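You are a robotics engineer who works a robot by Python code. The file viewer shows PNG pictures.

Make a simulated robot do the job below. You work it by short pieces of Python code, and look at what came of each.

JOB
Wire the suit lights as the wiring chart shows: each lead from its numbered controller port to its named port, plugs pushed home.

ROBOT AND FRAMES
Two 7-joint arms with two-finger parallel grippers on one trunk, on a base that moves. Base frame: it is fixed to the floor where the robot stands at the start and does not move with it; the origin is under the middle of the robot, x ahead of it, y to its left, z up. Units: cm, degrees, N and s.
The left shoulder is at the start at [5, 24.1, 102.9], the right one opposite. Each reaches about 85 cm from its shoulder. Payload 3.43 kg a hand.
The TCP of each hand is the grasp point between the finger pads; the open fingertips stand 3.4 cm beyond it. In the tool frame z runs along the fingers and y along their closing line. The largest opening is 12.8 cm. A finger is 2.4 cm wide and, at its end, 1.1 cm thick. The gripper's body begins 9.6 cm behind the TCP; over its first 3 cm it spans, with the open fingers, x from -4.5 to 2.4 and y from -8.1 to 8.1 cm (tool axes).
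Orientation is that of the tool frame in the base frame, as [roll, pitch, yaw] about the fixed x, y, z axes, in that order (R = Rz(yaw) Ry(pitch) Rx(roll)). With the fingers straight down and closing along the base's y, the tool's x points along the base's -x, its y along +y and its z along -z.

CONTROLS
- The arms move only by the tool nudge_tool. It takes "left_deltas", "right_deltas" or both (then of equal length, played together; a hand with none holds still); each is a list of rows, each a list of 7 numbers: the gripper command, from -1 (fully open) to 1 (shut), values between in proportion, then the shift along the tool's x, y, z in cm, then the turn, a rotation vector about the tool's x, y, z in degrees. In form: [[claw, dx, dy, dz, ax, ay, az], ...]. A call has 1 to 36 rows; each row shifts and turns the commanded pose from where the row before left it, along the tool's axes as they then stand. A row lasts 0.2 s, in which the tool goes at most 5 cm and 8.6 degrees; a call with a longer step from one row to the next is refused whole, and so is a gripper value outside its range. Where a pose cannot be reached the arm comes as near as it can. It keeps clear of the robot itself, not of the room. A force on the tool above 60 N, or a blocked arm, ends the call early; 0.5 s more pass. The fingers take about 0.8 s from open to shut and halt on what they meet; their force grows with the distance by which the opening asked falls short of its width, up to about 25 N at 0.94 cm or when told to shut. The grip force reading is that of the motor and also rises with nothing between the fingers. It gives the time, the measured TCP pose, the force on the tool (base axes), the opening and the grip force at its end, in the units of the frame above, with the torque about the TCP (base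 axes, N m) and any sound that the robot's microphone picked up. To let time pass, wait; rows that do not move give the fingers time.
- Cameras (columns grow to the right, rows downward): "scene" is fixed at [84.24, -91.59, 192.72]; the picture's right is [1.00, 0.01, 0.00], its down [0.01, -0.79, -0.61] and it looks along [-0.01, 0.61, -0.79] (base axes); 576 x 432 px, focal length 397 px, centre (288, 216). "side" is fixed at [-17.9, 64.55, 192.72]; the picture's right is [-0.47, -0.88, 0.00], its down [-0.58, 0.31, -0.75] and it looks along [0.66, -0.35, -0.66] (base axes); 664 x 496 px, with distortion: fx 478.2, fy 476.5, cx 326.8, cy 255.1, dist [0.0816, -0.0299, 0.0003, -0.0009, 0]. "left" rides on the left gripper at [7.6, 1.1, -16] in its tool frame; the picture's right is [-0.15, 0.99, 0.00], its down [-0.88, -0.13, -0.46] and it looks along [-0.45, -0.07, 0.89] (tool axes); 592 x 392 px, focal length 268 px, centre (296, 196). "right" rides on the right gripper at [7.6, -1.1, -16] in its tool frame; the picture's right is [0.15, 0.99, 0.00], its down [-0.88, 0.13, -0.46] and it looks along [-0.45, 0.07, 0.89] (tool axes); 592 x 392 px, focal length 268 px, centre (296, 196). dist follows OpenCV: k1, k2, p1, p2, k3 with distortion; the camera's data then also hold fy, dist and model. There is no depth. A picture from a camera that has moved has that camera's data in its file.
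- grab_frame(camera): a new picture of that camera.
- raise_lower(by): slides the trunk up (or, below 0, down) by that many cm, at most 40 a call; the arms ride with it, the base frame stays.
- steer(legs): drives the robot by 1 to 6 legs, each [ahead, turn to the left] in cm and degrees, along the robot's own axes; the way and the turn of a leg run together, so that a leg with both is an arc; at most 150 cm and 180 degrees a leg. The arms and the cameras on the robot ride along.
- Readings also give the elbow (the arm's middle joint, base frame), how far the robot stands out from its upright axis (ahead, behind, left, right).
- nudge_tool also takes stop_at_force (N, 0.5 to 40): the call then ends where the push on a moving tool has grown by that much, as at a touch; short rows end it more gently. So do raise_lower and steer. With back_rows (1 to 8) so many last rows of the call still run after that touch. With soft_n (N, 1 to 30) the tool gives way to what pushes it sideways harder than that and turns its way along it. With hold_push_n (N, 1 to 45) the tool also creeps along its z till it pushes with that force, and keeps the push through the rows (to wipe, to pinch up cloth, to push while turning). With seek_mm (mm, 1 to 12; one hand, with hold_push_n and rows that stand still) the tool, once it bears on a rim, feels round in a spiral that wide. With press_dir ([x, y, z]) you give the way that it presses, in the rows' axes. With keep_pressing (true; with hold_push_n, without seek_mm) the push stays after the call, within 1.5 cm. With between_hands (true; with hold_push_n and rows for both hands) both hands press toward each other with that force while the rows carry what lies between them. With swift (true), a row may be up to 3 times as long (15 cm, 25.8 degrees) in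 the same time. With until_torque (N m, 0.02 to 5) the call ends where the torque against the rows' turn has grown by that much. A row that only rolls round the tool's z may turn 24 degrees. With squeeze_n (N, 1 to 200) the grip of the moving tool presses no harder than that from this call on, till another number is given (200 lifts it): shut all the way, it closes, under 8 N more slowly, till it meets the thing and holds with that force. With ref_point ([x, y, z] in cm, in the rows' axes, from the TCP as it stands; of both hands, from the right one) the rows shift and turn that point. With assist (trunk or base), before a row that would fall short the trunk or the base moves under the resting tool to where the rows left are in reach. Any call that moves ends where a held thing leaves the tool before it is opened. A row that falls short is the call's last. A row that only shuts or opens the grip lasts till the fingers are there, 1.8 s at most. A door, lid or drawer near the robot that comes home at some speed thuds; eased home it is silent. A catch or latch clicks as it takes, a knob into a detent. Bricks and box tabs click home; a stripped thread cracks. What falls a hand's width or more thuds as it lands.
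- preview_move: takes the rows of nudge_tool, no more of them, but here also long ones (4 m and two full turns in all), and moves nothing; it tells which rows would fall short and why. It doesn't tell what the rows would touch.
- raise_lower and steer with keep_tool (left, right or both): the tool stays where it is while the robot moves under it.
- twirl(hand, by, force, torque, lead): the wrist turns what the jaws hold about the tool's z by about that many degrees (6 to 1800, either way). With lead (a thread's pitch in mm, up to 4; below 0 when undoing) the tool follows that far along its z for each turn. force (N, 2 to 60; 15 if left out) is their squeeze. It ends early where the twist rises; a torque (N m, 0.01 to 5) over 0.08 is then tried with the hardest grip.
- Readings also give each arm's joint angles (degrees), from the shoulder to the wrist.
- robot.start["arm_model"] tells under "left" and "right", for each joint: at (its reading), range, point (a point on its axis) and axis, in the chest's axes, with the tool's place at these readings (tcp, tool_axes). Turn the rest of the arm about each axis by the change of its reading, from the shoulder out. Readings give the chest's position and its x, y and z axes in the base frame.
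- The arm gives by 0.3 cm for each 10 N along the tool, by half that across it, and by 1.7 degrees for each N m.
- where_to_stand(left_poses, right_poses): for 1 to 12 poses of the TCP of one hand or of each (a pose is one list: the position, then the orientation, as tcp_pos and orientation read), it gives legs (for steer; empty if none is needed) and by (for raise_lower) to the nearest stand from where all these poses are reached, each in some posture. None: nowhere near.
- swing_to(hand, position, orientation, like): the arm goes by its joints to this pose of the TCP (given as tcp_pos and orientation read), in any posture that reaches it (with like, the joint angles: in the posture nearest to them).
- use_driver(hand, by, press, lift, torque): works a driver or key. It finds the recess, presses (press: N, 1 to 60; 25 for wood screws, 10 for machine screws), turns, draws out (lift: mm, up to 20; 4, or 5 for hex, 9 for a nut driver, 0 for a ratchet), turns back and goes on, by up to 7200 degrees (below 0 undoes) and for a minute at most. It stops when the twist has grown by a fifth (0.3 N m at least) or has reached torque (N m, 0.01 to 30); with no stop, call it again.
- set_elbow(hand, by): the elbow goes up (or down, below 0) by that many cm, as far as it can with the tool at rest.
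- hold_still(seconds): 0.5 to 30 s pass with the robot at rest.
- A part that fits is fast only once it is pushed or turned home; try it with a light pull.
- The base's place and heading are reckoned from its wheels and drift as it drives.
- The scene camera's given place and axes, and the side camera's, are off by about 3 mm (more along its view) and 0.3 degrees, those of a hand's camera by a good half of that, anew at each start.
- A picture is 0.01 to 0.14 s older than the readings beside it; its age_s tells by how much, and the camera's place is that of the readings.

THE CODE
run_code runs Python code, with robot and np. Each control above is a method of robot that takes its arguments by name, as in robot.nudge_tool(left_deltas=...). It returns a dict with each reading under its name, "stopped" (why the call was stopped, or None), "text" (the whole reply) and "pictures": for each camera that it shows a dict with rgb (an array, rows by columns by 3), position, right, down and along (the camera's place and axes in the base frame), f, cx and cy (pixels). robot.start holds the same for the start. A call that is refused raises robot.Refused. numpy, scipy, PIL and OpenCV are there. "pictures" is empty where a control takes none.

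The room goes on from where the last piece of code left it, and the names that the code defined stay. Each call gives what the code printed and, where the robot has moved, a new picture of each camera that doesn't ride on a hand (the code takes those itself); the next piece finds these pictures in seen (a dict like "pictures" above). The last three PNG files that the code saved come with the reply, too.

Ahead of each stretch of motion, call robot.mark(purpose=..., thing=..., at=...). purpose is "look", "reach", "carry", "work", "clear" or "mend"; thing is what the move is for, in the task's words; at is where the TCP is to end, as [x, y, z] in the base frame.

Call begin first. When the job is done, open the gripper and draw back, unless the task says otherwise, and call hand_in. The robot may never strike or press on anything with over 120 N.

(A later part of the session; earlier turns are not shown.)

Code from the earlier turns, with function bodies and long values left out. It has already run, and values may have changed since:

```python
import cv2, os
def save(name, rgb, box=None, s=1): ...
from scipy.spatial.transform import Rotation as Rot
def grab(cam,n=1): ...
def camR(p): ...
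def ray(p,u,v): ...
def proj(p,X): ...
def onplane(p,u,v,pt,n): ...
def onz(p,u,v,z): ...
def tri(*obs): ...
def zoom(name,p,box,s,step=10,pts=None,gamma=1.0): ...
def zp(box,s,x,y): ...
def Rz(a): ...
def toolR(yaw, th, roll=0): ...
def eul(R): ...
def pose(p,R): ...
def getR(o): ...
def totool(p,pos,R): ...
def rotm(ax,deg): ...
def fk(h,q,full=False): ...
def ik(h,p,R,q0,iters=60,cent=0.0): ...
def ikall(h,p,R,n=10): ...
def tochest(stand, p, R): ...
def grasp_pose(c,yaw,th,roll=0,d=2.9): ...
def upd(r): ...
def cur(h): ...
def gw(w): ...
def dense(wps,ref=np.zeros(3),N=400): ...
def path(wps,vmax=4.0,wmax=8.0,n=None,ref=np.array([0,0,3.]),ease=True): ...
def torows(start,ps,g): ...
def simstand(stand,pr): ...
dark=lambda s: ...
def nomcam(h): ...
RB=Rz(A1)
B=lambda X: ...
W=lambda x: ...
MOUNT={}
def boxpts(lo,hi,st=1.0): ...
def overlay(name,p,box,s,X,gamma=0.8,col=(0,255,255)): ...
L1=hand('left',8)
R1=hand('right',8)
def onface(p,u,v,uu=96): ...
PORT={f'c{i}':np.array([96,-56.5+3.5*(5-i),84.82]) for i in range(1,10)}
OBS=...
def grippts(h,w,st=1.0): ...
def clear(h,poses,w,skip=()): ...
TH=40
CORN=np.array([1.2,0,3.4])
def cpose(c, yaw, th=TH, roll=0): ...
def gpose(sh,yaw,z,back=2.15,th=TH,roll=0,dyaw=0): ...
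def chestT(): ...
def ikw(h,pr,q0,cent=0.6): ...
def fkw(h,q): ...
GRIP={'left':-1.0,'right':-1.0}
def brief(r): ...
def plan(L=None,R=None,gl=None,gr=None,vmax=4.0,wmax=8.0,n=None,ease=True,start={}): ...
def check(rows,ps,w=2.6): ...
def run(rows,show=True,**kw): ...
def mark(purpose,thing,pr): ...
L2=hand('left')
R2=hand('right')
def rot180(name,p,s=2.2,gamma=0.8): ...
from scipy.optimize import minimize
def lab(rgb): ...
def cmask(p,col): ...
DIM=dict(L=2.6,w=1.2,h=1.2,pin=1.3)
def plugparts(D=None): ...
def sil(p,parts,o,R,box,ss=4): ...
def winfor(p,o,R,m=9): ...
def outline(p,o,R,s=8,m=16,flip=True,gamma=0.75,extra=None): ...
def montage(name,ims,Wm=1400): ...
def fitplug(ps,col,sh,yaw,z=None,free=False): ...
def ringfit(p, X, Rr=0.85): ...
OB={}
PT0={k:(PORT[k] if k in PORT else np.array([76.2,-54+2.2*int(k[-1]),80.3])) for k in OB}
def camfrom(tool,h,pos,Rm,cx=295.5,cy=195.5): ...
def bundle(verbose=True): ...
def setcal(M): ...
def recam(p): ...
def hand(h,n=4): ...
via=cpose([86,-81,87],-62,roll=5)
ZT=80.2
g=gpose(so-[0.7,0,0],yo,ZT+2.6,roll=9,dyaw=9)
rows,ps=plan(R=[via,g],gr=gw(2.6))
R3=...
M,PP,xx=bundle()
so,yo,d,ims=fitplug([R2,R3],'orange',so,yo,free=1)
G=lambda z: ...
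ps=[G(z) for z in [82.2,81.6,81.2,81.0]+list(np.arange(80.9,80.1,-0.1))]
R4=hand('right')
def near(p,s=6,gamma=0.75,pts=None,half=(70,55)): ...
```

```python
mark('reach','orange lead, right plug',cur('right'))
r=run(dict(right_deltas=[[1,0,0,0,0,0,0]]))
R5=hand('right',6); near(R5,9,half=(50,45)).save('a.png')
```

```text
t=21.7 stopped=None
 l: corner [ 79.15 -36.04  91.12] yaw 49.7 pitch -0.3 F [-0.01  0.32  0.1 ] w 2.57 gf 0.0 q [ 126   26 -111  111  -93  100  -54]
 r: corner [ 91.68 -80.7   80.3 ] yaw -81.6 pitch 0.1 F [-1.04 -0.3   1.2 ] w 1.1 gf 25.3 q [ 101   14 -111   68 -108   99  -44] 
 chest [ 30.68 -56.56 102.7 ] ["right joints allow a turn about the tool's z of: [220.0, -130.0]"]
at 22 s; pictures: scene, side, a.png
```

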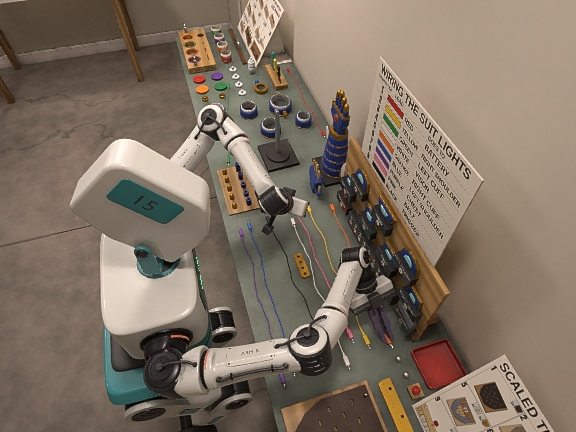

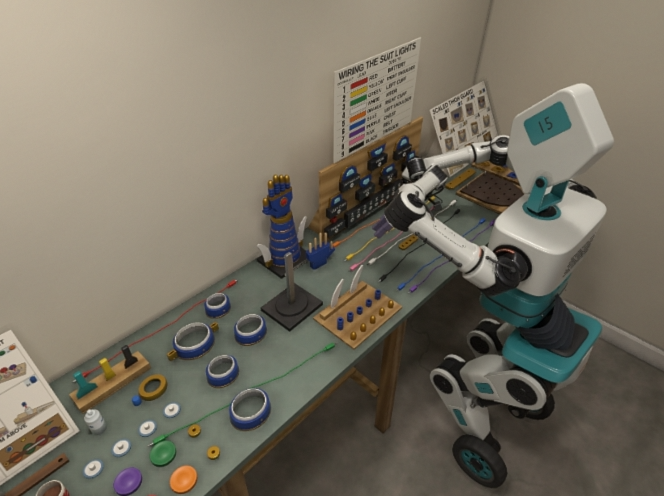

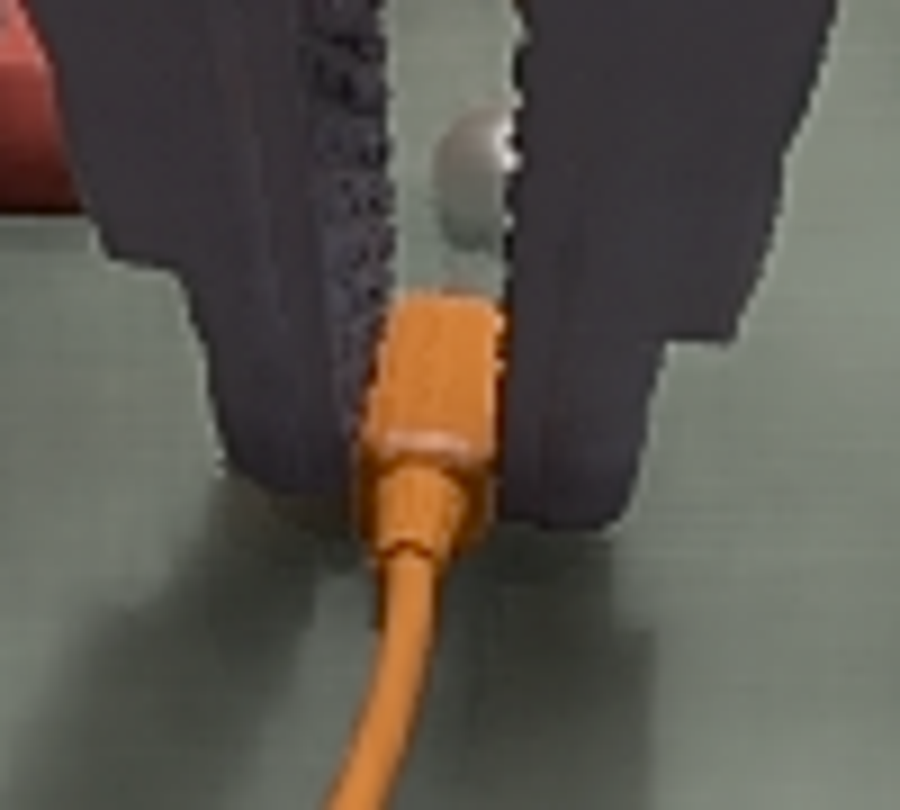

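```python
DIM.update(L=2.6,w=1.1,h=1.1,pin=1.4)
def plugparts(D=None):
    D=D or DIM; L,w,h=D['L'],D['w']/2,D['h']/2
    rc=[(0,0.2),(0.06,0.06),(0.2,0)]
    body=[[x,sy*(w-a-e),sz*(h-b-e)] for x,e in ((0,0.1),(-0.1,0),(-L+0.1,0),(-L,0.1)) for sy in(1,-1) for sz in(1,-1) for a,b in rc]
    cs=[(np.cos(t),np.sin(t)) for t in np.linspace(0,2*np.pi,10,endpoint=False)]
    rel=[[x,r*a,r*b] for x,r in((-L,0.38),(-L-1.0,0.27)) for a,b in cs]
    pin=[[x,r*a,r*b] for x,r in((0,0.175),(D['pin']-0.1,0.175),(D['pin'],0.08)) for a,b in cs]
    return np.array(body),np.array(rel),np.array(pin)
RPT=toolR(0,TH).T     # nominal plug axes in the tool frame
def inh_pose(x):      # x: ahead of corner, side, above corner, pitch(up), yaw
    return CORN+RPT@np.array(x[:3]),RPT@Rz(x[4])@Rot.from_euler('y',-x[3],degrees=True).as_matrix()
def fitheld(p,col,x0,sig=(0.3,0.15,0.05,6,2)):
    pt=dict(p); pt.update(camfrom((np.zeros(3),np.eye(3)),p['h'],MOUNT[p['h']]['pos'],MOUNT[p['h']]['R']))
    x0=np.array(x0,float); sig=np.array(sig,float); o,R=inh_pose(x0); bx=winfor(pt,o,R,5); b,r,pn=plugparts()
    m=cmask(p,col)[bx[1]:bx[3],bx[0]:bx[2]]
    wt=1-np.clip(sil(pt,[np.array([[x,a*0.7,c*0.7-0.2] for x in(-3.7,-6) for a in(1,-1) for c in(1,-1)])],o,R,bx)*1.0,0,1)
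    sc=np.array([1,1,1,20,20])
    def f(y):
        x=x0+y*sc; return (((sil(pt,[b,r],*inh_pose(x),bx,6)-m)*wt)**2).sum()+0.5*(((x-x0)/sig)**2).sum()
    y=np.zeros(5)
    for stp in (0.15,0.05):
        y=minimize(f,y,method='Nelder-Mead',options=dict(initial_simplex=np.vstack([y,y+np.eye(5)*stp]),xatol=0.003,fatol=0.005)).x
    x=x0+y*sc; return x,outline(pt,*inh_pose(x),s=14,m=8)
xh,im=fitheld(R5,'orange',[2.25,0,0.48,0,0]); print(xh)
w=[cpose([90.2,-81,83],-80,roll=7),cpose([80,-81,93],-62),cpose([68,-83,99],-50)]
rows,ps=plan(R=w,vmax=3)
if check(rows,ps,1.1):
    mark('carry','orange lead',w[-1]); run(rows)
    R6=hand('right',6); L6=hand('left'); xh2,im2=fitheld(R6,'orange',[2.25,0,0.48,0,0]); print(xh2); montage('a.png',[im,im2]); rot180('b.png',L6)
```

```text
[2.32 0.09 0.45 0.92 1.84]
right 13 rows; clear ((1.24, 'Rcuff', 0), 81.04)
every row is in reach
t=24.7 stopped=None
 l: corner [ 79.16 -36.05  91.12] yaw 49.7 pitch -0.3 F [0.35 0.1  0.7 ] w 2.57 gf 0.0 q [ 126   26 -111  111  -93  100  -54]
 r: corner [ 68.07 -82.97  98.92] yaw -50.0 pitch 0.0 F [ 0.33  0.73 -0.6 ] w 1.1 gf 24.8 q [ 150   39 -112  129  -75  104  -55] 
 chest [ 30.67 -56.57 102.71] ["right joints allow a turn about the tool's z of: [230.0, -120.0]"]
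[ 2.27  0.1   0.47 -0.35  1.82]
at 25 s; pictures: scene, side, a.png, b.png
```

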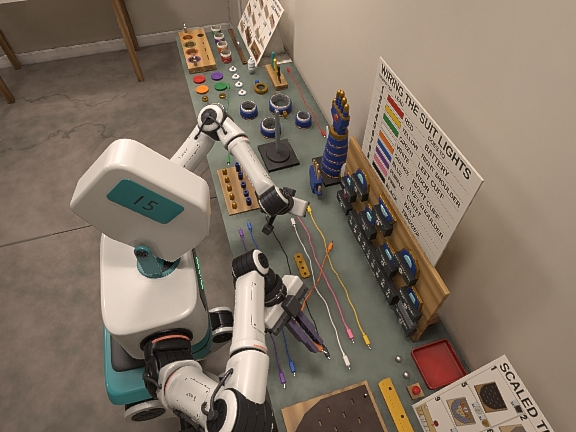

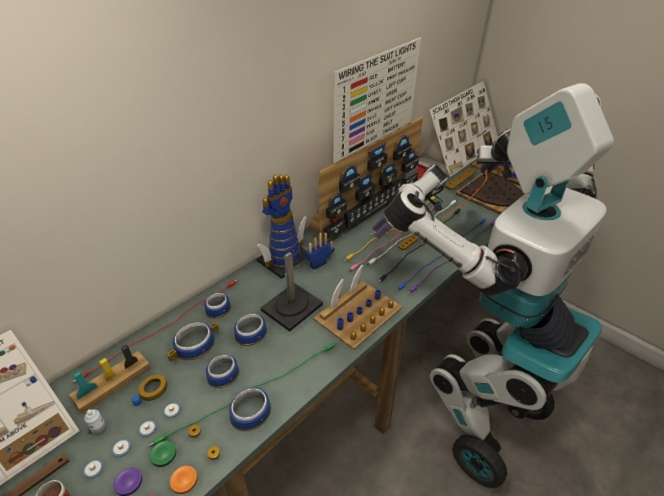

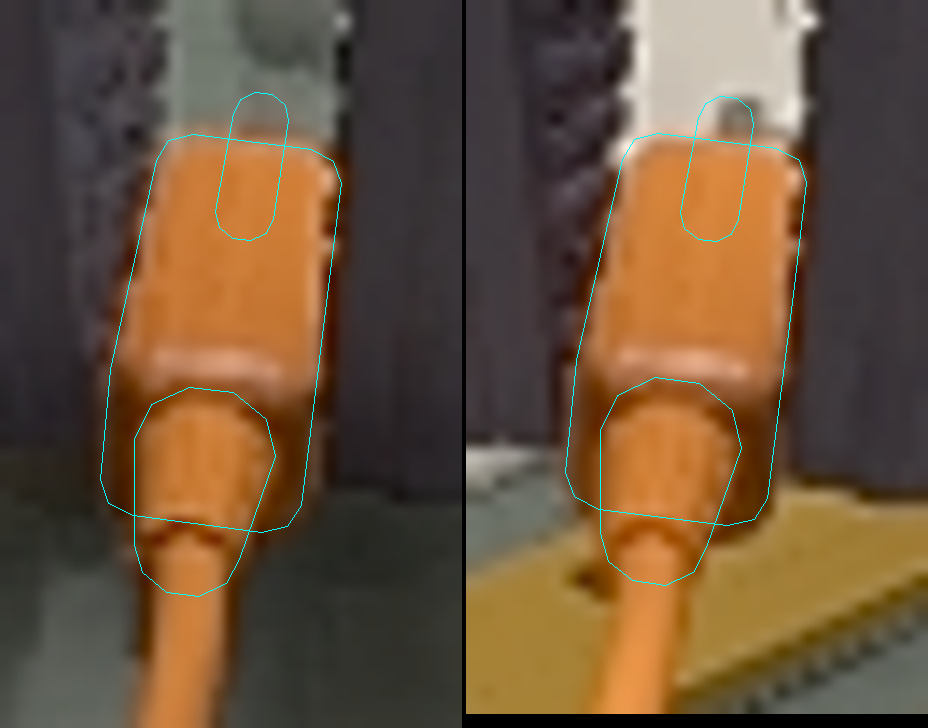

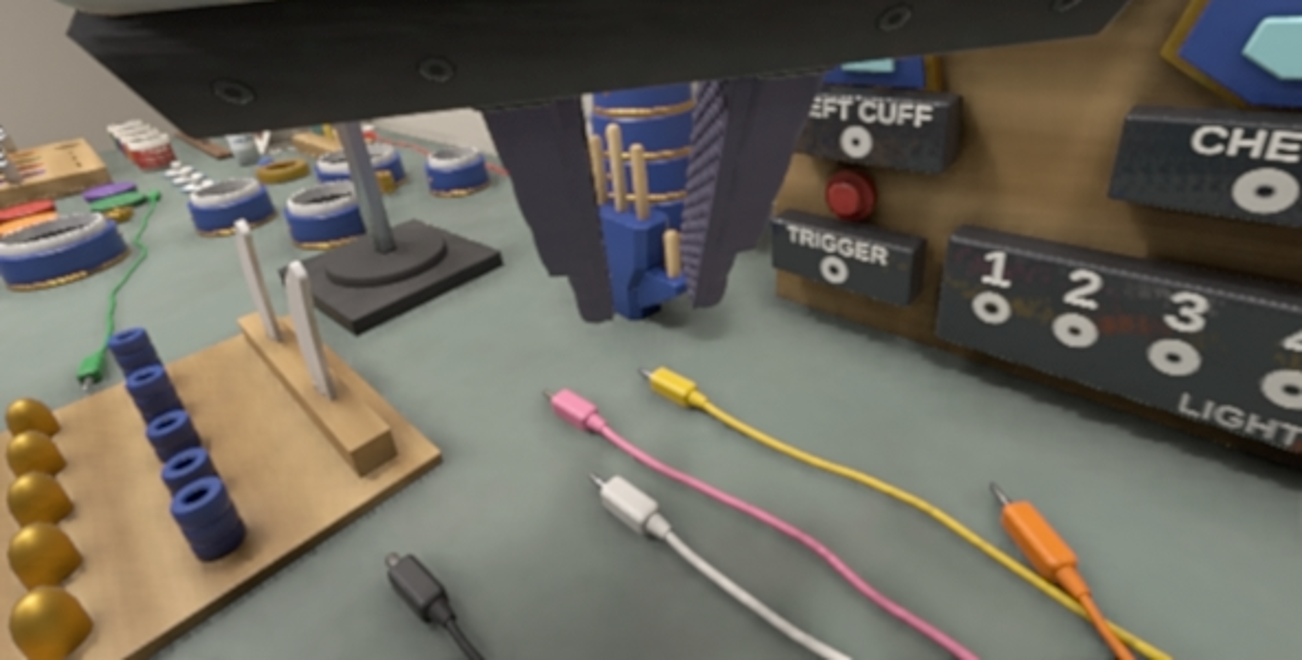

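```python
def inh_pose(x):
    R=RPT@Rz(x[4])@Rot.from_euler('y',-x[3],degrees=True).as_matrix()
    if len(x)>5: R=R@Rot.from_euler('x',x[5],degrees=True).as_matrix()
    return CORN+RPT@np.array(x[:3]),R
def toolcam(p):
    pt=dict(p); pt.update(camfrom((np.zeros(3),np.eye(3)),p['h'],MOUNT[p['h']]['pos'],MOUNT[p['h']]['R'])); return pt
def fitheld(p,col,x0,sig=(0.3,0.15,0.05,6,2,3)):
    pt=toolcam(p); x0=np.array(x0,float); sig=np.array(sig,float); o,R=inh_pose(x0); bx=winfor(pt,o,R,5); b,r,pn=plugparts()
    m=cmask(p,col)[bx[1]:bx[3],bx[0]:bx[2]]
    wt=1-np.clip(sil(pt,[np.array([[x,a*0.45,c*0.5-0.2] for x in(-3.7,-6) for a in(1,-1) for c in(1,-1)])],o,R,bx)*1.0,0,1)
    sc=np.array([1,1,1,20,20,40])
    def f(y):
        x=x0+y*sc; return (((sil(pt,[b,r],*inh_pose(x),bx,6)-m)*wt)**2).sum()+0.5*(((x-x0)/sig)**2).sum()
    y=np.zeros(6)
    for stp in (0.15,0.05):
        y=minimize(f,y,method='Nelder-Mead',options=dict(initial_simplex=np.vstack([y,y+np.eye(6)*stp]),xatol=0.003,fatol=0.005)).x
    x=x0+y*sc; return x,outline(pt,*inh_pose(x),s=14,m=8)
def pintip(x):
    o,R=inh_pose(x); return o+R[:,0]*DIM['pin']
def ipose(P,gap,x,dv=0,dz=0,comp=True):
    o,Rp=inh_pose([*x[:3],x[3] if comp else 0,x[4] if comp else 0]); R=RB@Rp.T
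    return W(np.array(P)+[-gap,dv,dz])-R@pintip(x),R
xh,im=fitheld(R6,'orange',[2.25,0,0.48,0,0,-7],sig=(0.3,0.15,0.05,6,2,5)); print(xh,RPT.T@(pintip(xh)-CORN))
xh[3]=0; xh[4]*=0.5
g=ipose(PORT['Rcuff'],1.3,xh)
w=[ipose(PORT['Rcuff'],7,xh,dv=-1,dz=1),g]
rows,ps=plan(R=w,vmax=3)
if check(rows,ps,1.1):
    mark('carry','orange plug to RIGHT CUFF port',g); run(rows)
    R7=hand('right',8); L7=hand('left')
    montage('a.png',[im,near(R7,12,half=(35,45),pts=proj(R7,[W(PORT['Rcuff']),R7['tool'][0]+R7['tool'][1]@pintip(xh)]))]); rot180('b.png',L7); rot180('c.png',R7)
```

```text
[ 2.26  0.1   0.45 -2.7   1.96 -0.19] [3.66 0.14 0.39]
right 10 rows; clear ((3.17, 'Rcuff', 9), 92.28)
every row is in reach
t=27.4 stopped=None
 l: corner [ 79.16 -36.05  91.12] yaw 49.7 pitch -0.3 F [-0.18 -0.57  0.6 ] w 2.57 gf 0.0 q [ 126   26 -111  111  -93  100  -53]
 r: corner [ 91.07 -78.38  92.3 ] yaw -1.0 pitch 0.1 F [ 0.62  0.96 -0.4 ] w 1.1 gf 24.5 q [ 125   44 -115  104 -102   64 -115] 
 chest [ 30.73 -56.66 102.72] ["right joints allow a turn about the tool's z of: [290.0, -50.0]"]
at 27 s; pictures: scene, side, a.png, b.png, c.png
```

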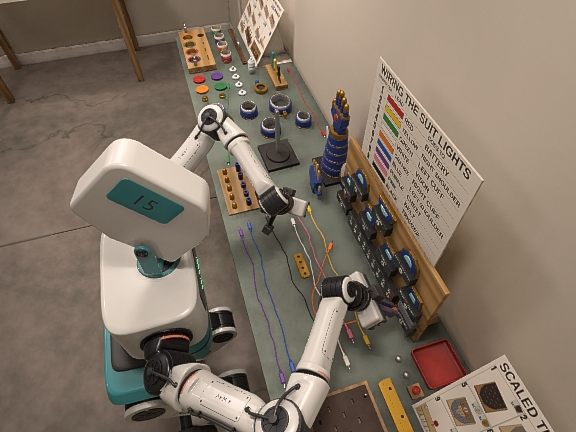

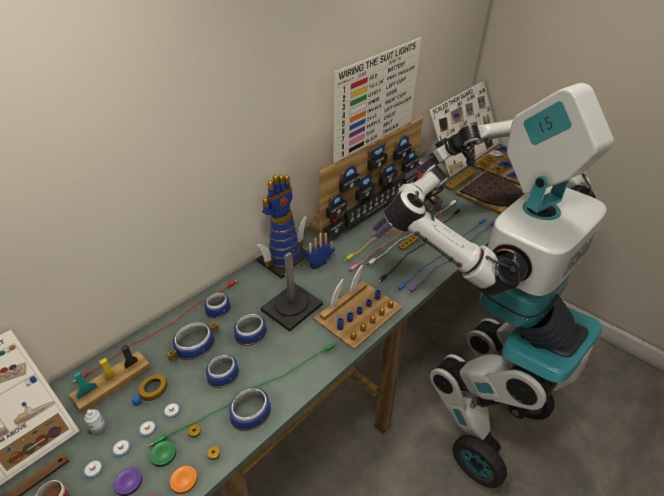

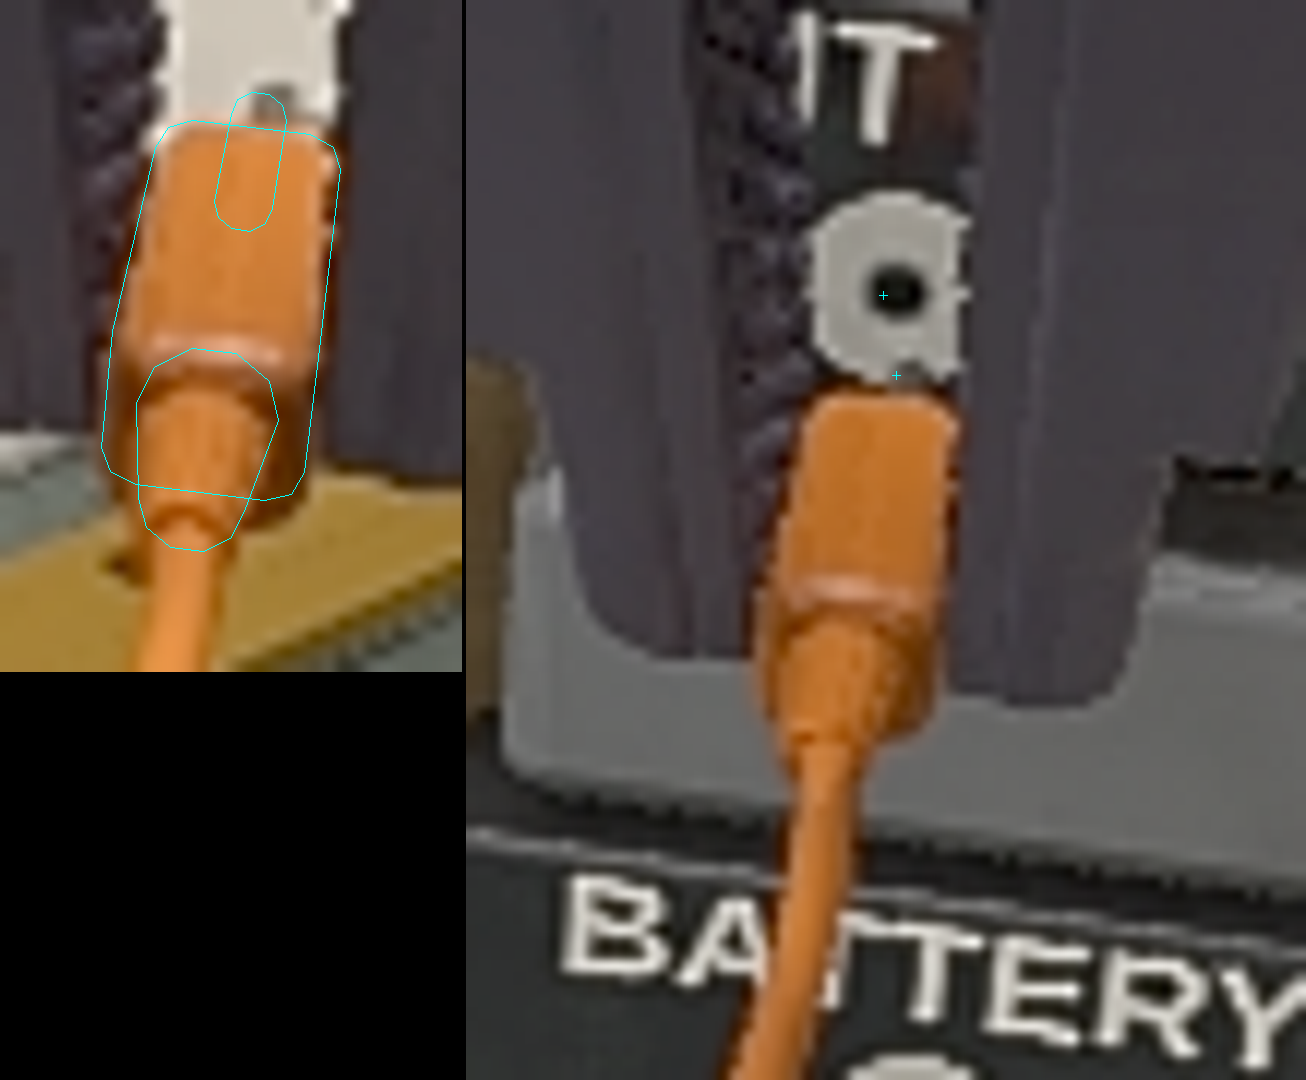

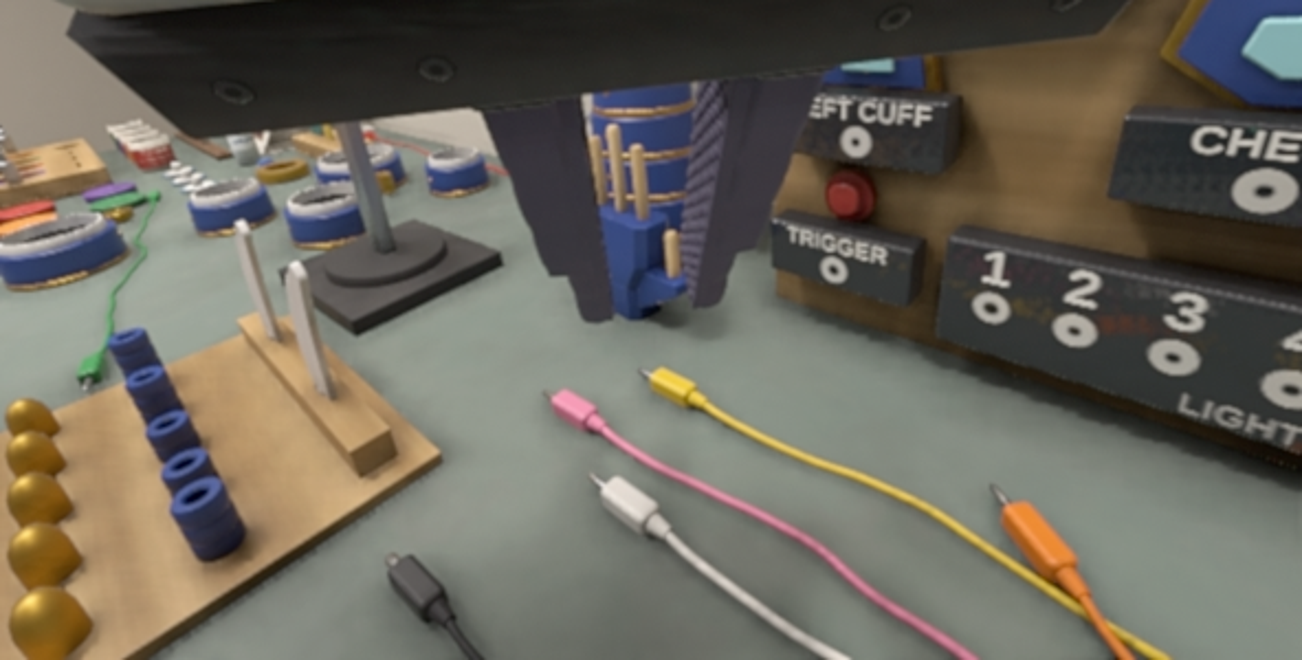

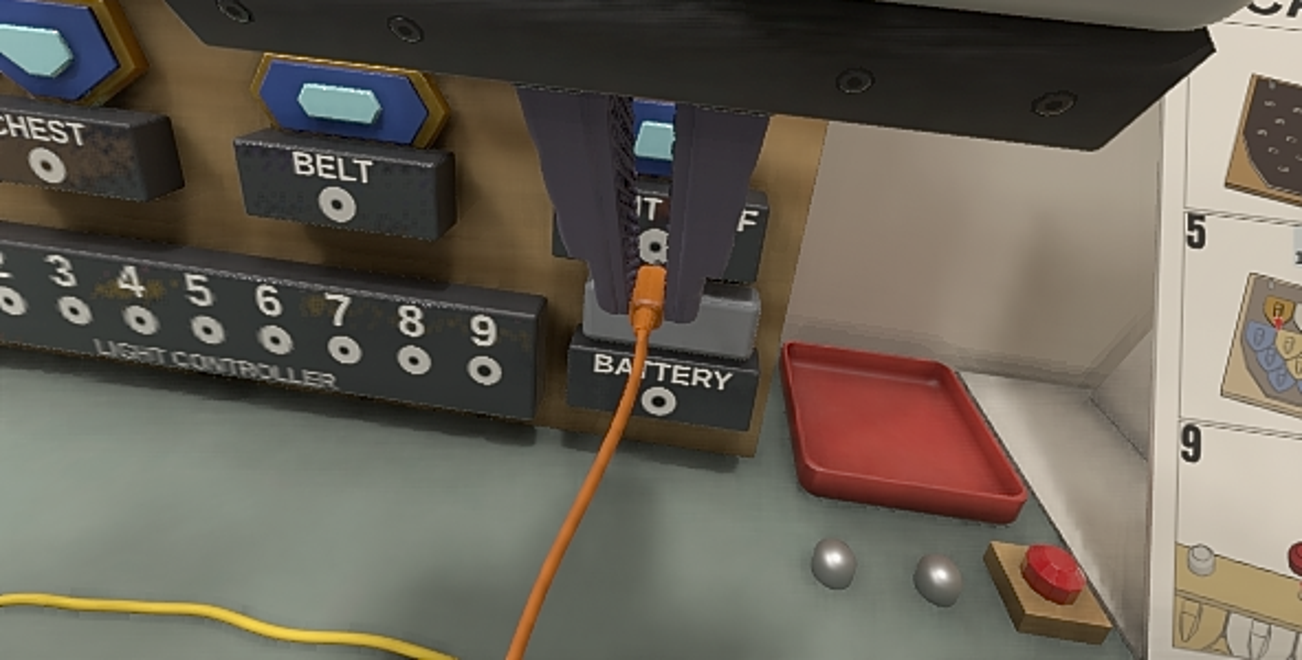

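```python
PICS=[L1,R1,L2,R2,R3]
def addports(p,ks,minsc=120):
    for k in ks:
        Y,uv,s=ringfit(p,PORT[k])
        if s>minsc and np.abs(Y-PORT[k]).max()<0.85: OB.setdefault(k,[]).append((p,*uv)); PT0.setdefault(k,PORT[k].copy())
        print(k,Y-PORT[k],round(s),end='; ')
    print(); PICS.append(p)
def recal(verbose=True):
    M,PP,xx=bundle(verbose); setcal(M)
    for p in PICS: recam(p)
    for k in PORT:
        if k in PP: PORT[k]=PP[k]
        else: PORT[k][0]=PP['c5'][0]
addports(R7,['c3','c4','c5','c6','c7','c8','c9','chest','belt','batt']); recal()
def holepx(p,P,r=3):
    uv=proj(p,W(P))[0]; g=cv2.GaussianBlur(p['rgb'].astype(np.float32).mean(2),(0,0),1.0)
    u0,v0=np.round(uv).astype(int); best=None
    from scipy.ndimage import map_coordinates
    t=np.linspace(0,2*np.pi,16,endpoint=False); g0=p['rgb'].astype(np.float32).mean(2)
    def sc(c):
        s=lambda rr:map_coordinates(g0,[c[1]+rr*np.sin(t)*0.93,c[0]+rr*np.cos(t)],order=1)
        return (s(0.8).mean()+s(1.8).mean())/2-(np.minimum(s(3.3),170).mean()+np.minimum(s(4.2),170).mean())/2
    c=min(([uv[0]+a,uv[1]+b] for a in np.arange(-5,5.1,0.5) for b in np.arange(-5,5.1,0.5)),key=sc)
    o=minimize(sc,c,method='Nelder-Mead',options=dict(initial_simplex=np.vstack([c,c+np.eye(2)*0.3])))
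    return o.x,-o.fun
uv,s=holepx(R7,PORT['Rcuff']); H=onface(R7,*uv,PORT['Rcuff'][0]); print('hole',H,s,PORT['Rcuff'])
xh=np.array([2.26,0.04,0.45,0,0,0])
tip=B(R7['tool'][0]+R7['tool'][1]@pintip(xh)); print('tip',tip)
near(R7,12,half=(25,25),pts=np.vstack([uv,proj(R7,W(tip))])).save('a.png')
def bmove(h,steps,g=None):
    p,R=cur(h); return [[GRIP[h] if g is None else g]+[float(x) for x in R.T@(RB@np.array(s,float))]+[0.,0.,0.] for s in steps]
d=H-tip; print(d)
steps=[[0.4,d[1]/2,d[2]/2],[0.4,d[1]/2,d[2]/2]]+[[0.2,0,0]]*int(round((d[0]-0.8+1.4+0.3)/0.2))
mark('work','orange plug into RIGHT CUFF port',ipose(H,-1.4,xh))
r=run(dict(right_deltas=bmove('right',steps)),stop_at_force=8)
R8=hand('right'); print('depth',B(R8['tool'][0]+R8['tool'][1]@pintip(xh))-H); near(R8,12,half=(35,45)).save('b.png')
```

```text
c3 [ 0.   -0.17  0.05] 229; c4 [ 0.   -0.16  0.05] 214; c5 [ 0.   -0.16  0.05] 225; c6 [ 0.   -0.15  0.05] 226; c7 [ 0.   -0.14  0.06] 246; c8 [ 0.   -0.14  0.06] 245; c9 [ 0.   -0.13  0.09] 240; chest [ 0.   -0.2   0.03] 242; belt [ 0.   -0.17  0.07] 246; batt [ 0.   -0.12  0.1 ] 259; 
rms 0.45445177033520795 mount [ 0.02  0.03 -0.04 -0.17  0.12 -0.18 -0.01  0.03 -0.3  -0.12 -0.02  0.1 ] board [  0.29 -56.62  85.02   0.24   3.5   -0.25] dp max [0.05 0.05 0.08 0.02 0.02 0.01]
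left [  7.62   1.13 -16.04]
right [  7.59  -1.07 -16.3 ]
c1 [ 96.32 -42.61  85.02]; c2 [ 96.31 -46.11  85.02]; c3 [ 96.3  -49.62  85.02]; c4 [ 96.3  -53.12  85.02]; c5 [ 96.29 -56.62  85.02]; c6 [ 96.28 -60.12  85.02]; c7 [ 96.27 -63.62  85.02]; c8 [ 96.26 -67.12  85.02]; c9 [ 96.25 -70.63  85.02]; chest [ 96.3  -50.62  92.71]; belt [ 96.27 -64.11  92.72]; trig [ 96.34 -34.14  84.75]; Lcuff [ 96.34 -35.13  92.73]; Rcuff [ 96.23 -78.13  92.73]; batt [ 96.23 -79.13  84.72]; hole0 [ 76.29 -54.41  80.64]; hole1 [ 76.27 -52.21  80.6 ]; hole2 [ 76.26 -50.01  80.6 ]; hole3 [ 76.24 -47.79  80.61]; 
hole [ 96.23 -78.18  92.75] 106.49915313720703 [ 96.23 -78.13  92.73]
tip [ 94.82 -78.39  92.71]
[1.41 0.21 0.03]
t=30.4 stopped=stopped in row 13 (right hand): the force on the tool changed by as much as was asked; the commanded pose now lies on the row's line, as far along as the tool got
 l: corner [ 79.16 -36.04  91.12] yaw 49.7 pitch -0.3 F [-0.5  -0.26  0.5 ] w 2.57 gf 0.0 q [ 126   26 -111  111  -93  100  -54]
 r: corner [ 93.44 -78.04  92.44] yaw -1.1 pitch -0.3 F [-1.01  0.11  0.  ] w 1.09 gf 25.0 q [ 124   40 -116   98 -100   62 -118] 
 chest [ 30.75 -56.5  102.64] ["right joints allow a turn about the tool's z of: [290.0, -50.0]", "stopped in row 13 (right hand): the force on the tool changed by as much as was asked; the commanded pose now lies on the row's line, as far along as the tool got"]
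depth [0.85 0.07 0.06]
at 30 s; pictures: scene, side, a.png, b.png
```

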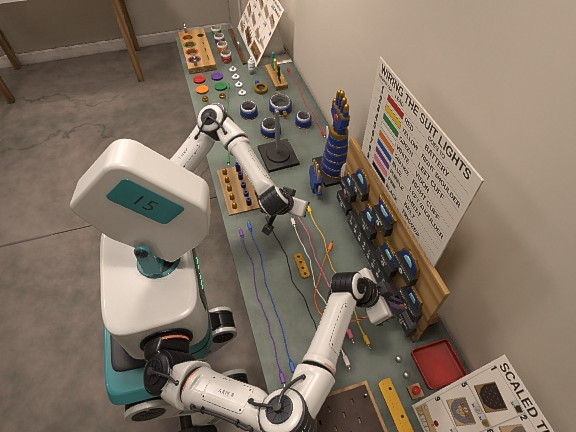

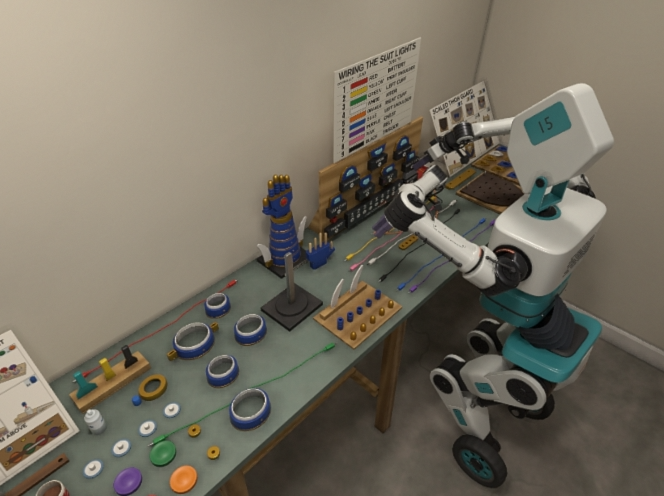

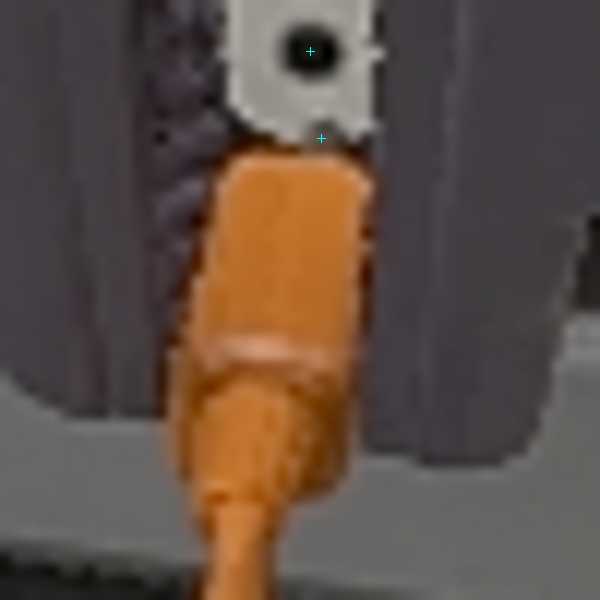

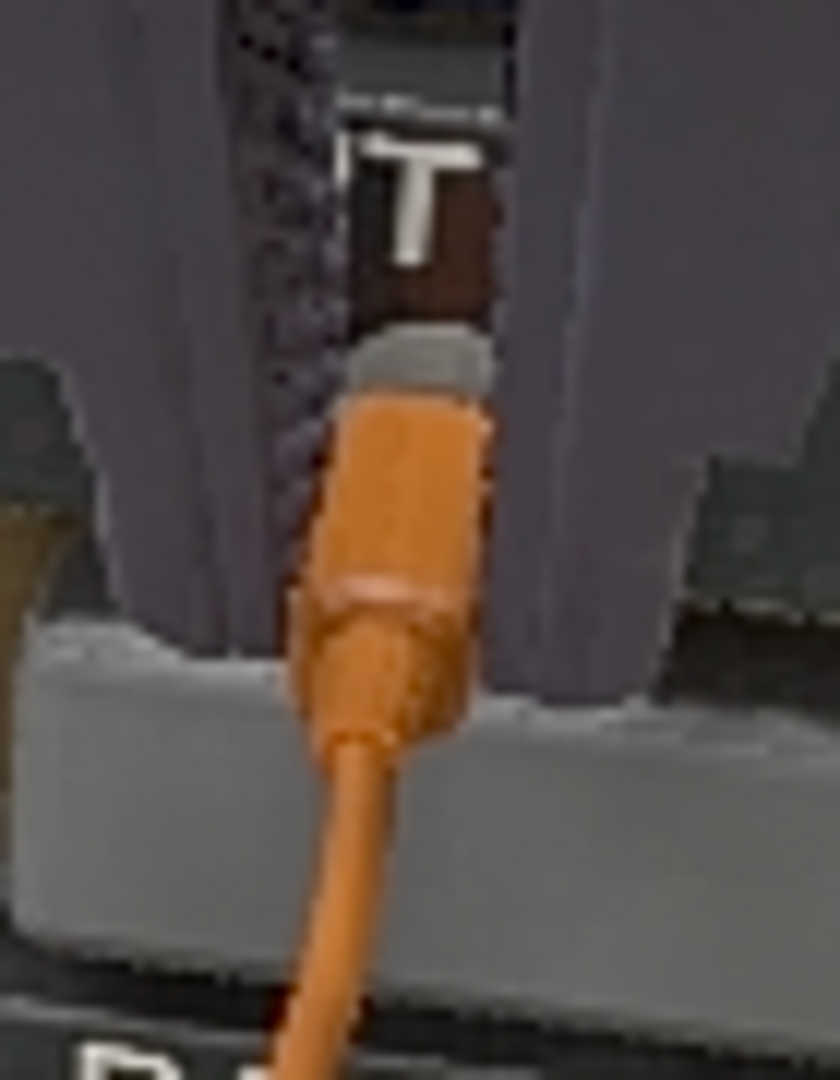

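```python
r=run(dict(right_deltas=bmove('right',[[0.1,0,0]]*10)),stop_at_force=18)
print(r['text'])
R9=hand('right'); print('depth',B(R9['tool'][0]+R9['tool'][1]@pintip(xh))-H); near(R9,12,half=(35,45)).save('b.png')
```

```text
t=32.6 stopped=None
 l: corner [ 78.93 -35.95  91.23] yaw 49.9 pitch -0.2 F [-0.5  -0.26  0.  ] w 2.57 gf 0.2 q [ 126   26 -111  111  -93  100  -54]
 r: corner [ 93.95 -78.02  92.24] yaw -1.0 pitch -1.0 F [-11.33   0.3   -1.3 ] w 1.09 gf 25.3 q [ 123   40 -115   96  -98   62 -120] 
 chest [ 30.69 -56.61 102.81] ["right joints allow a turn about the tool's z of: [300.0, -50.0]", 'heard: snap']
time_s: 32.6
left_tcp_pos: [86.13, -11.2, 94.61]
left_orientation: [-179.8, 39.8, -112.6]
left_contact_force: [-0.4, -0.4, 0.0]
left_moment: [0.01, 0.02, -0.01]
left_grip_width: 2.57
left_grasp_force: 0.2
left_joint angles: [125.7, 26.5, -111.0, 111.4, -93.2, 100.2, -53.5]
left_elbow: [63.46, -0.65, 119.01]
right_tcp_pos: [112.37, -46.03, 95.64]
right_orientation: [-179.6, 39.0, -163.3]
right_contact_force: [-10.9, -3.1, -1.3]
right_moment: [-0.07, 0.37, 0.07]
right_grip_width: 1.09
right_grasp_force: 25.3
right_joint angles: [123.3, 39.5, -115.4, 95.7, -98.4, 62.3, -120.3]
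right_elbow: [84.5, -76.83, 115.62]
right joints allow a turn about the tool's z of: [300.0, -50.0]
trunk travel left (down, up): [-19.8, 20.3]
robot x, y, heading: [46.5, -44.27, 17.1]
stands out: [65.2, 28.0, 42.7, 49.6]
chest position: [46.77, -44.19, 102.81]
chest axes: [[0.9553, 0.2956, 0.001], [-0.2956, 0.9553, 0.0], [-0.001, -0.0003, 1.0]]
heard: snap
depth [ 1.36  0.12 -0.08]
at 33 s; pictures: scene, side, b.png
```

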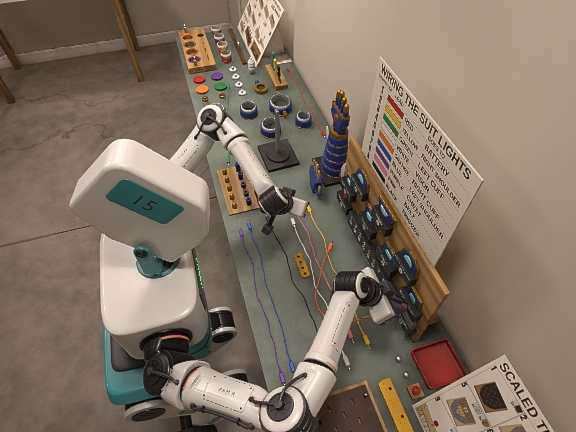

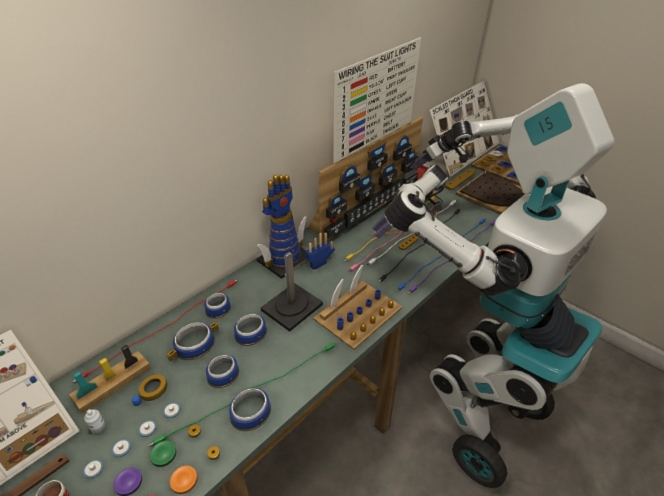

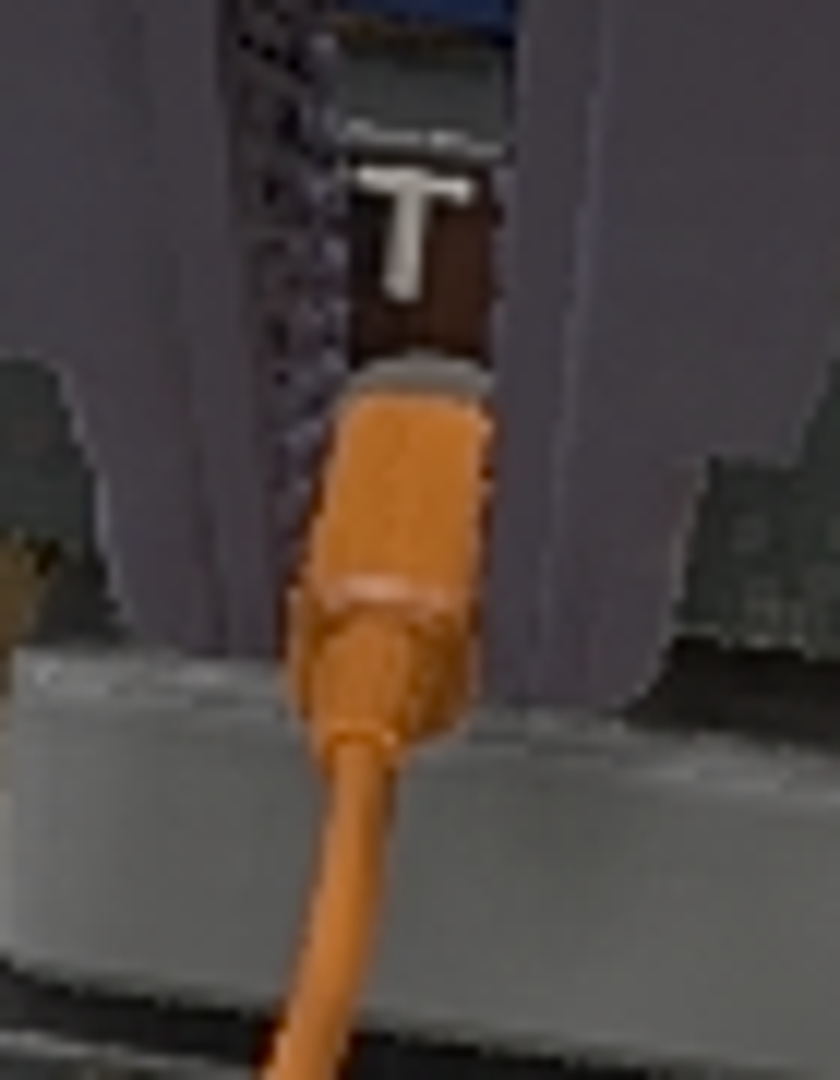

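```python
mark('work','orange plug in RIGHT CUFF port, light pull',cur('right'))
r=run(dict(right_deltas=bmove('right',[[-0.25,0,0],[-0.25,0,0],[-0.1,0,0],[0,0,0],[0,0,0]])))
R10=hand('right'); print('depth',B(R10['tool'][0]+R10['tool'][1]@pintip(xh))-H); near(R10,12,half=(35,45)).save('b.png')
L8=hand('left',6)
s,y,d,ims=fitplug([L8],'orange',[88.5,-44],60); print(s,y); 
ims.append(outline(L8,W(s),RB@Rz(y),s=8,m=30)); montage('a.png',ims)
```

```text
t=33.7 stopped=None
 l: corner [ 78.99 -36.08  91.17] yaw 49.8 pitch -0.3 F [ 0.44  0.07 -0.3 ] w 2.57 gf 0.0 q [ 126   26 -111  111  -93  100  -54]
 r: corner [ 93.95 -78.02  92.21] yaw -0.9 pitch -0.5 F [-0.26  0.19 -2.8 ] w 1.09 gf 24.4 q [ 124   40 -116   97  -99   62 -119] 
 chest [ 30.74 -56.6  102.66] ["right joints allow a turn about the tool's z of: [290.0, -50.0]"]
depth [ 1.37  0.14 -0.1 ]
[ 88.28 -46.19  80.75] 48.58666409870736
at 34 s; pictures: scene, side, b.png, a.png
```

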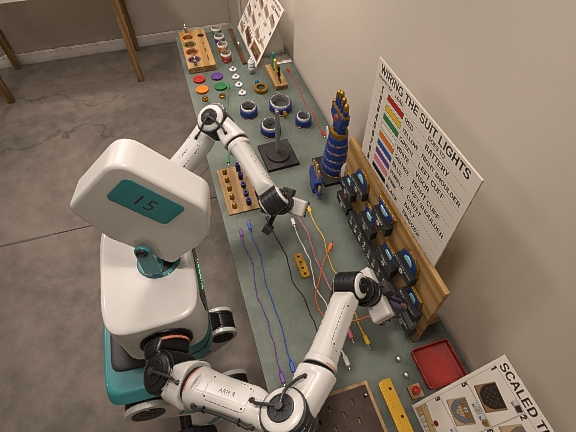

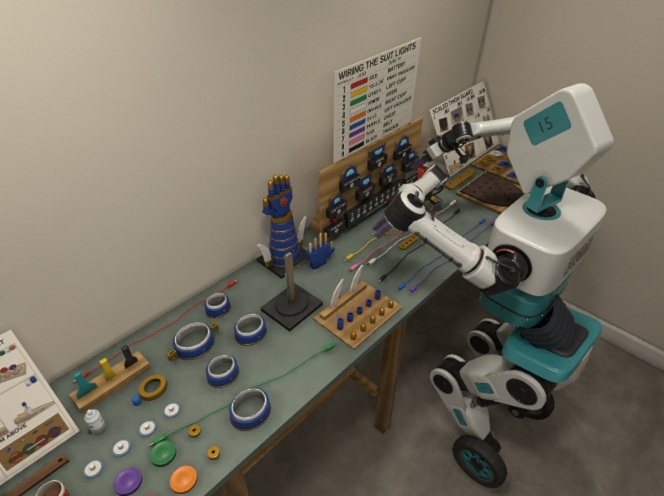

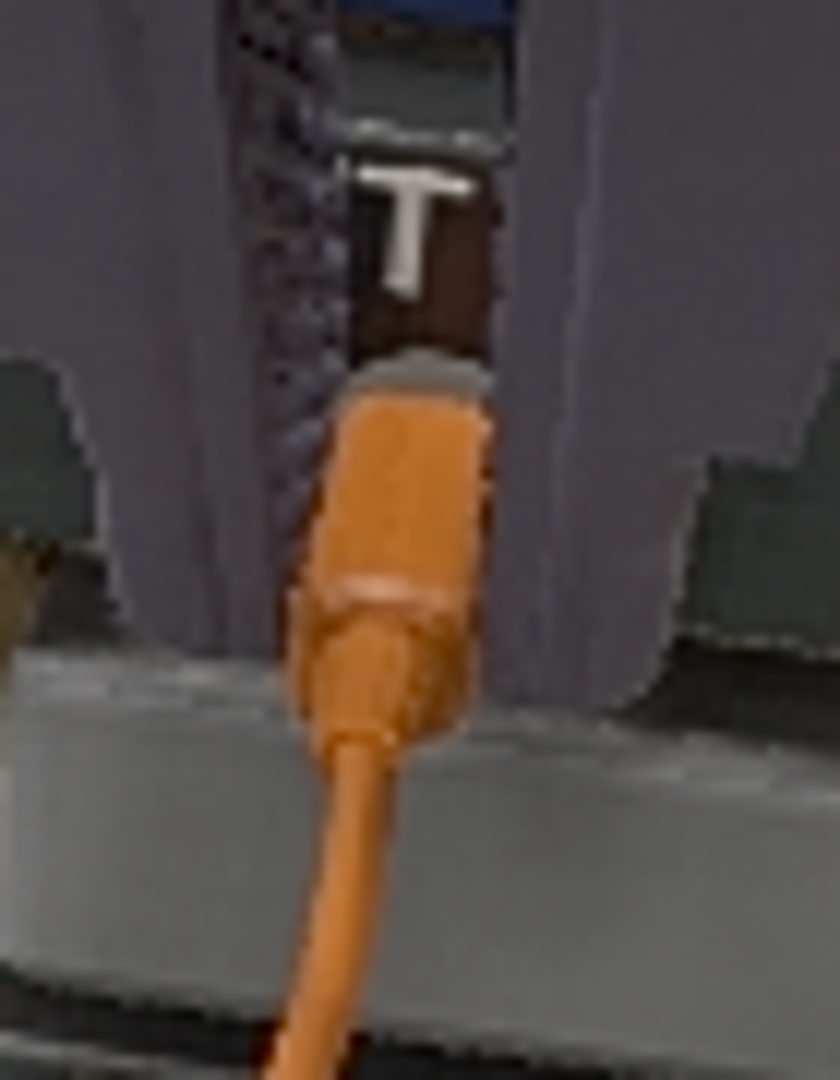

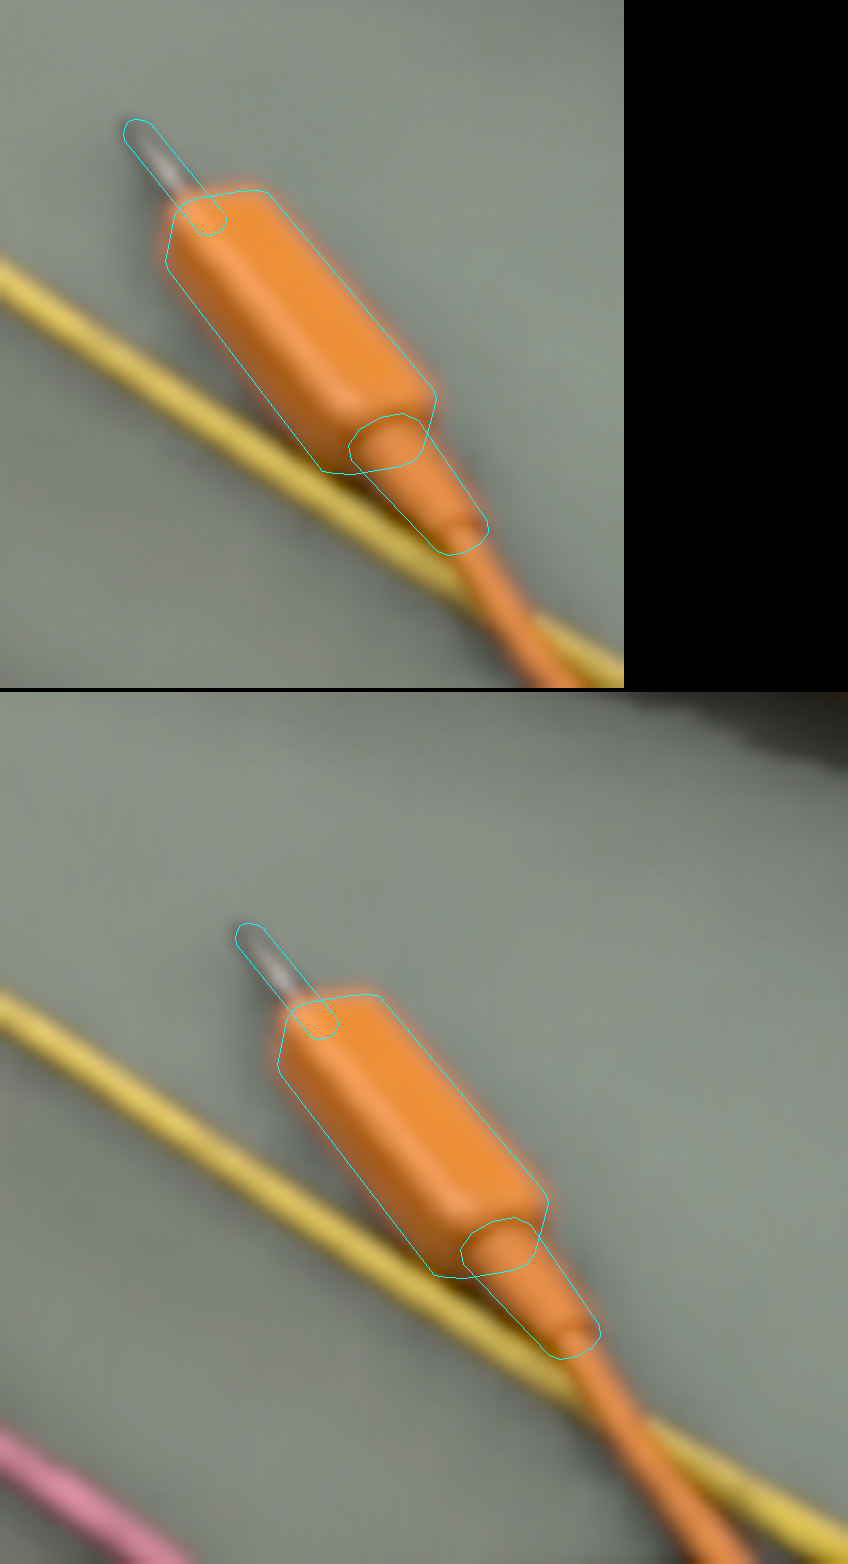

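```python
r=run(dict(right_deltas=bmove('right',[[-0.14,0,-0.08],[0,0,0],[0,0,0]])))
so,yo=s,y
def back(h,d,pr=None):
    p,R=pr or cur(h); return (p-d*R[:,2],R)
wr=[back('right',4),cpose([84,-81,98],-10),cpose([78,-84,95],-30)]
gl=gpose(so,yo,ZT+2.6)
rows,ps=plan(L=[gl],R=wr,gr=gw(2.6),vmax=3)
rows={'left_deltas':[[GRIP['left']]+[0]*6]+rows['left_deltas'],'right_deltas':[[gw(2.6)]+[0]*6]+rows['right_deltas']}
if check(rows,ps):
    mark('clear','orange plug in RIGHT CUFF port',wr[-1])
    run(dict(right_deltas=[[gw(2.6)]+[0]*6]),show=False)
    mark('reach','orange lead, left plug',gl)
    run({k:v[1:] for k,v in rows.items()})
    L9=hand('left',6); R11=hand('right')
    s,y,d,ims=fitplug([L9],'orange',so,yo); print(s,y); s,y,d,ims=fitplug([L8,L9],'orange',so,yo,free=1); print(s,y)
    montage('a.png',ims+[near(L9)]); rot180('b.png',R11)
```

```text
t=34.4 stopped=None
 l: corner [ 79.02 -36.07  91.15] yaw 49.8 pitch -0.3 F [ 0.33 -0.94 -0.2 ] w 2.57 gf 0.1 q [ 126   26 -111  111  -93  100  -54]
 r: corner [ 93.89 -78.07  92.15] yaw -0.9 pitch -0.1 F [ 4.19  0.99 -1.7 ] w 1.09 gf 25.2 q [ 124   40 -116   97 -100   62 -119] 
 chest [ 30.76 -56.59 102.66] ["right joints allow a turn about the tool's z of: [290.0, -50.0]"]
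left 9 rows; clear ((6.37, 'ctl', 8), 82.8)
right 9 rows; clear ((1.06, 'Rcuff', 0), 93.05)
every row is in reach
t=37.9 stopped=None
 l: corner [ 86.94 -47.86  82.85] yaw 48.7 pitch -0.1 F [-0.31 -0.32  0.6 ] w 2.57 gf 0.0 q [ 110    2 -114   81  -99   94  -56]
 r: corner [ 77.82 -84.09  95.28] yaw -30.1 pitch 0.0 F [-0.76  0.24 -0.3 ] w 2.59 gf 0.0 q [ 140   48 -117  125  -96   90  -80] 
 chest [ 30.74 -56.56 102.57] ["left joints allow a turn about the tool's z of: [110.0, -230.0]", "right joints allow a turn about the tool's z of: [250.0, -90.0]"]
[ 88.36 -46.25  80.75] 47.17121256632295
[ 88.37 -46.21  80.69] 47.646364692219656
at 38 s; pictures: scene, side, a.png, b.png
```

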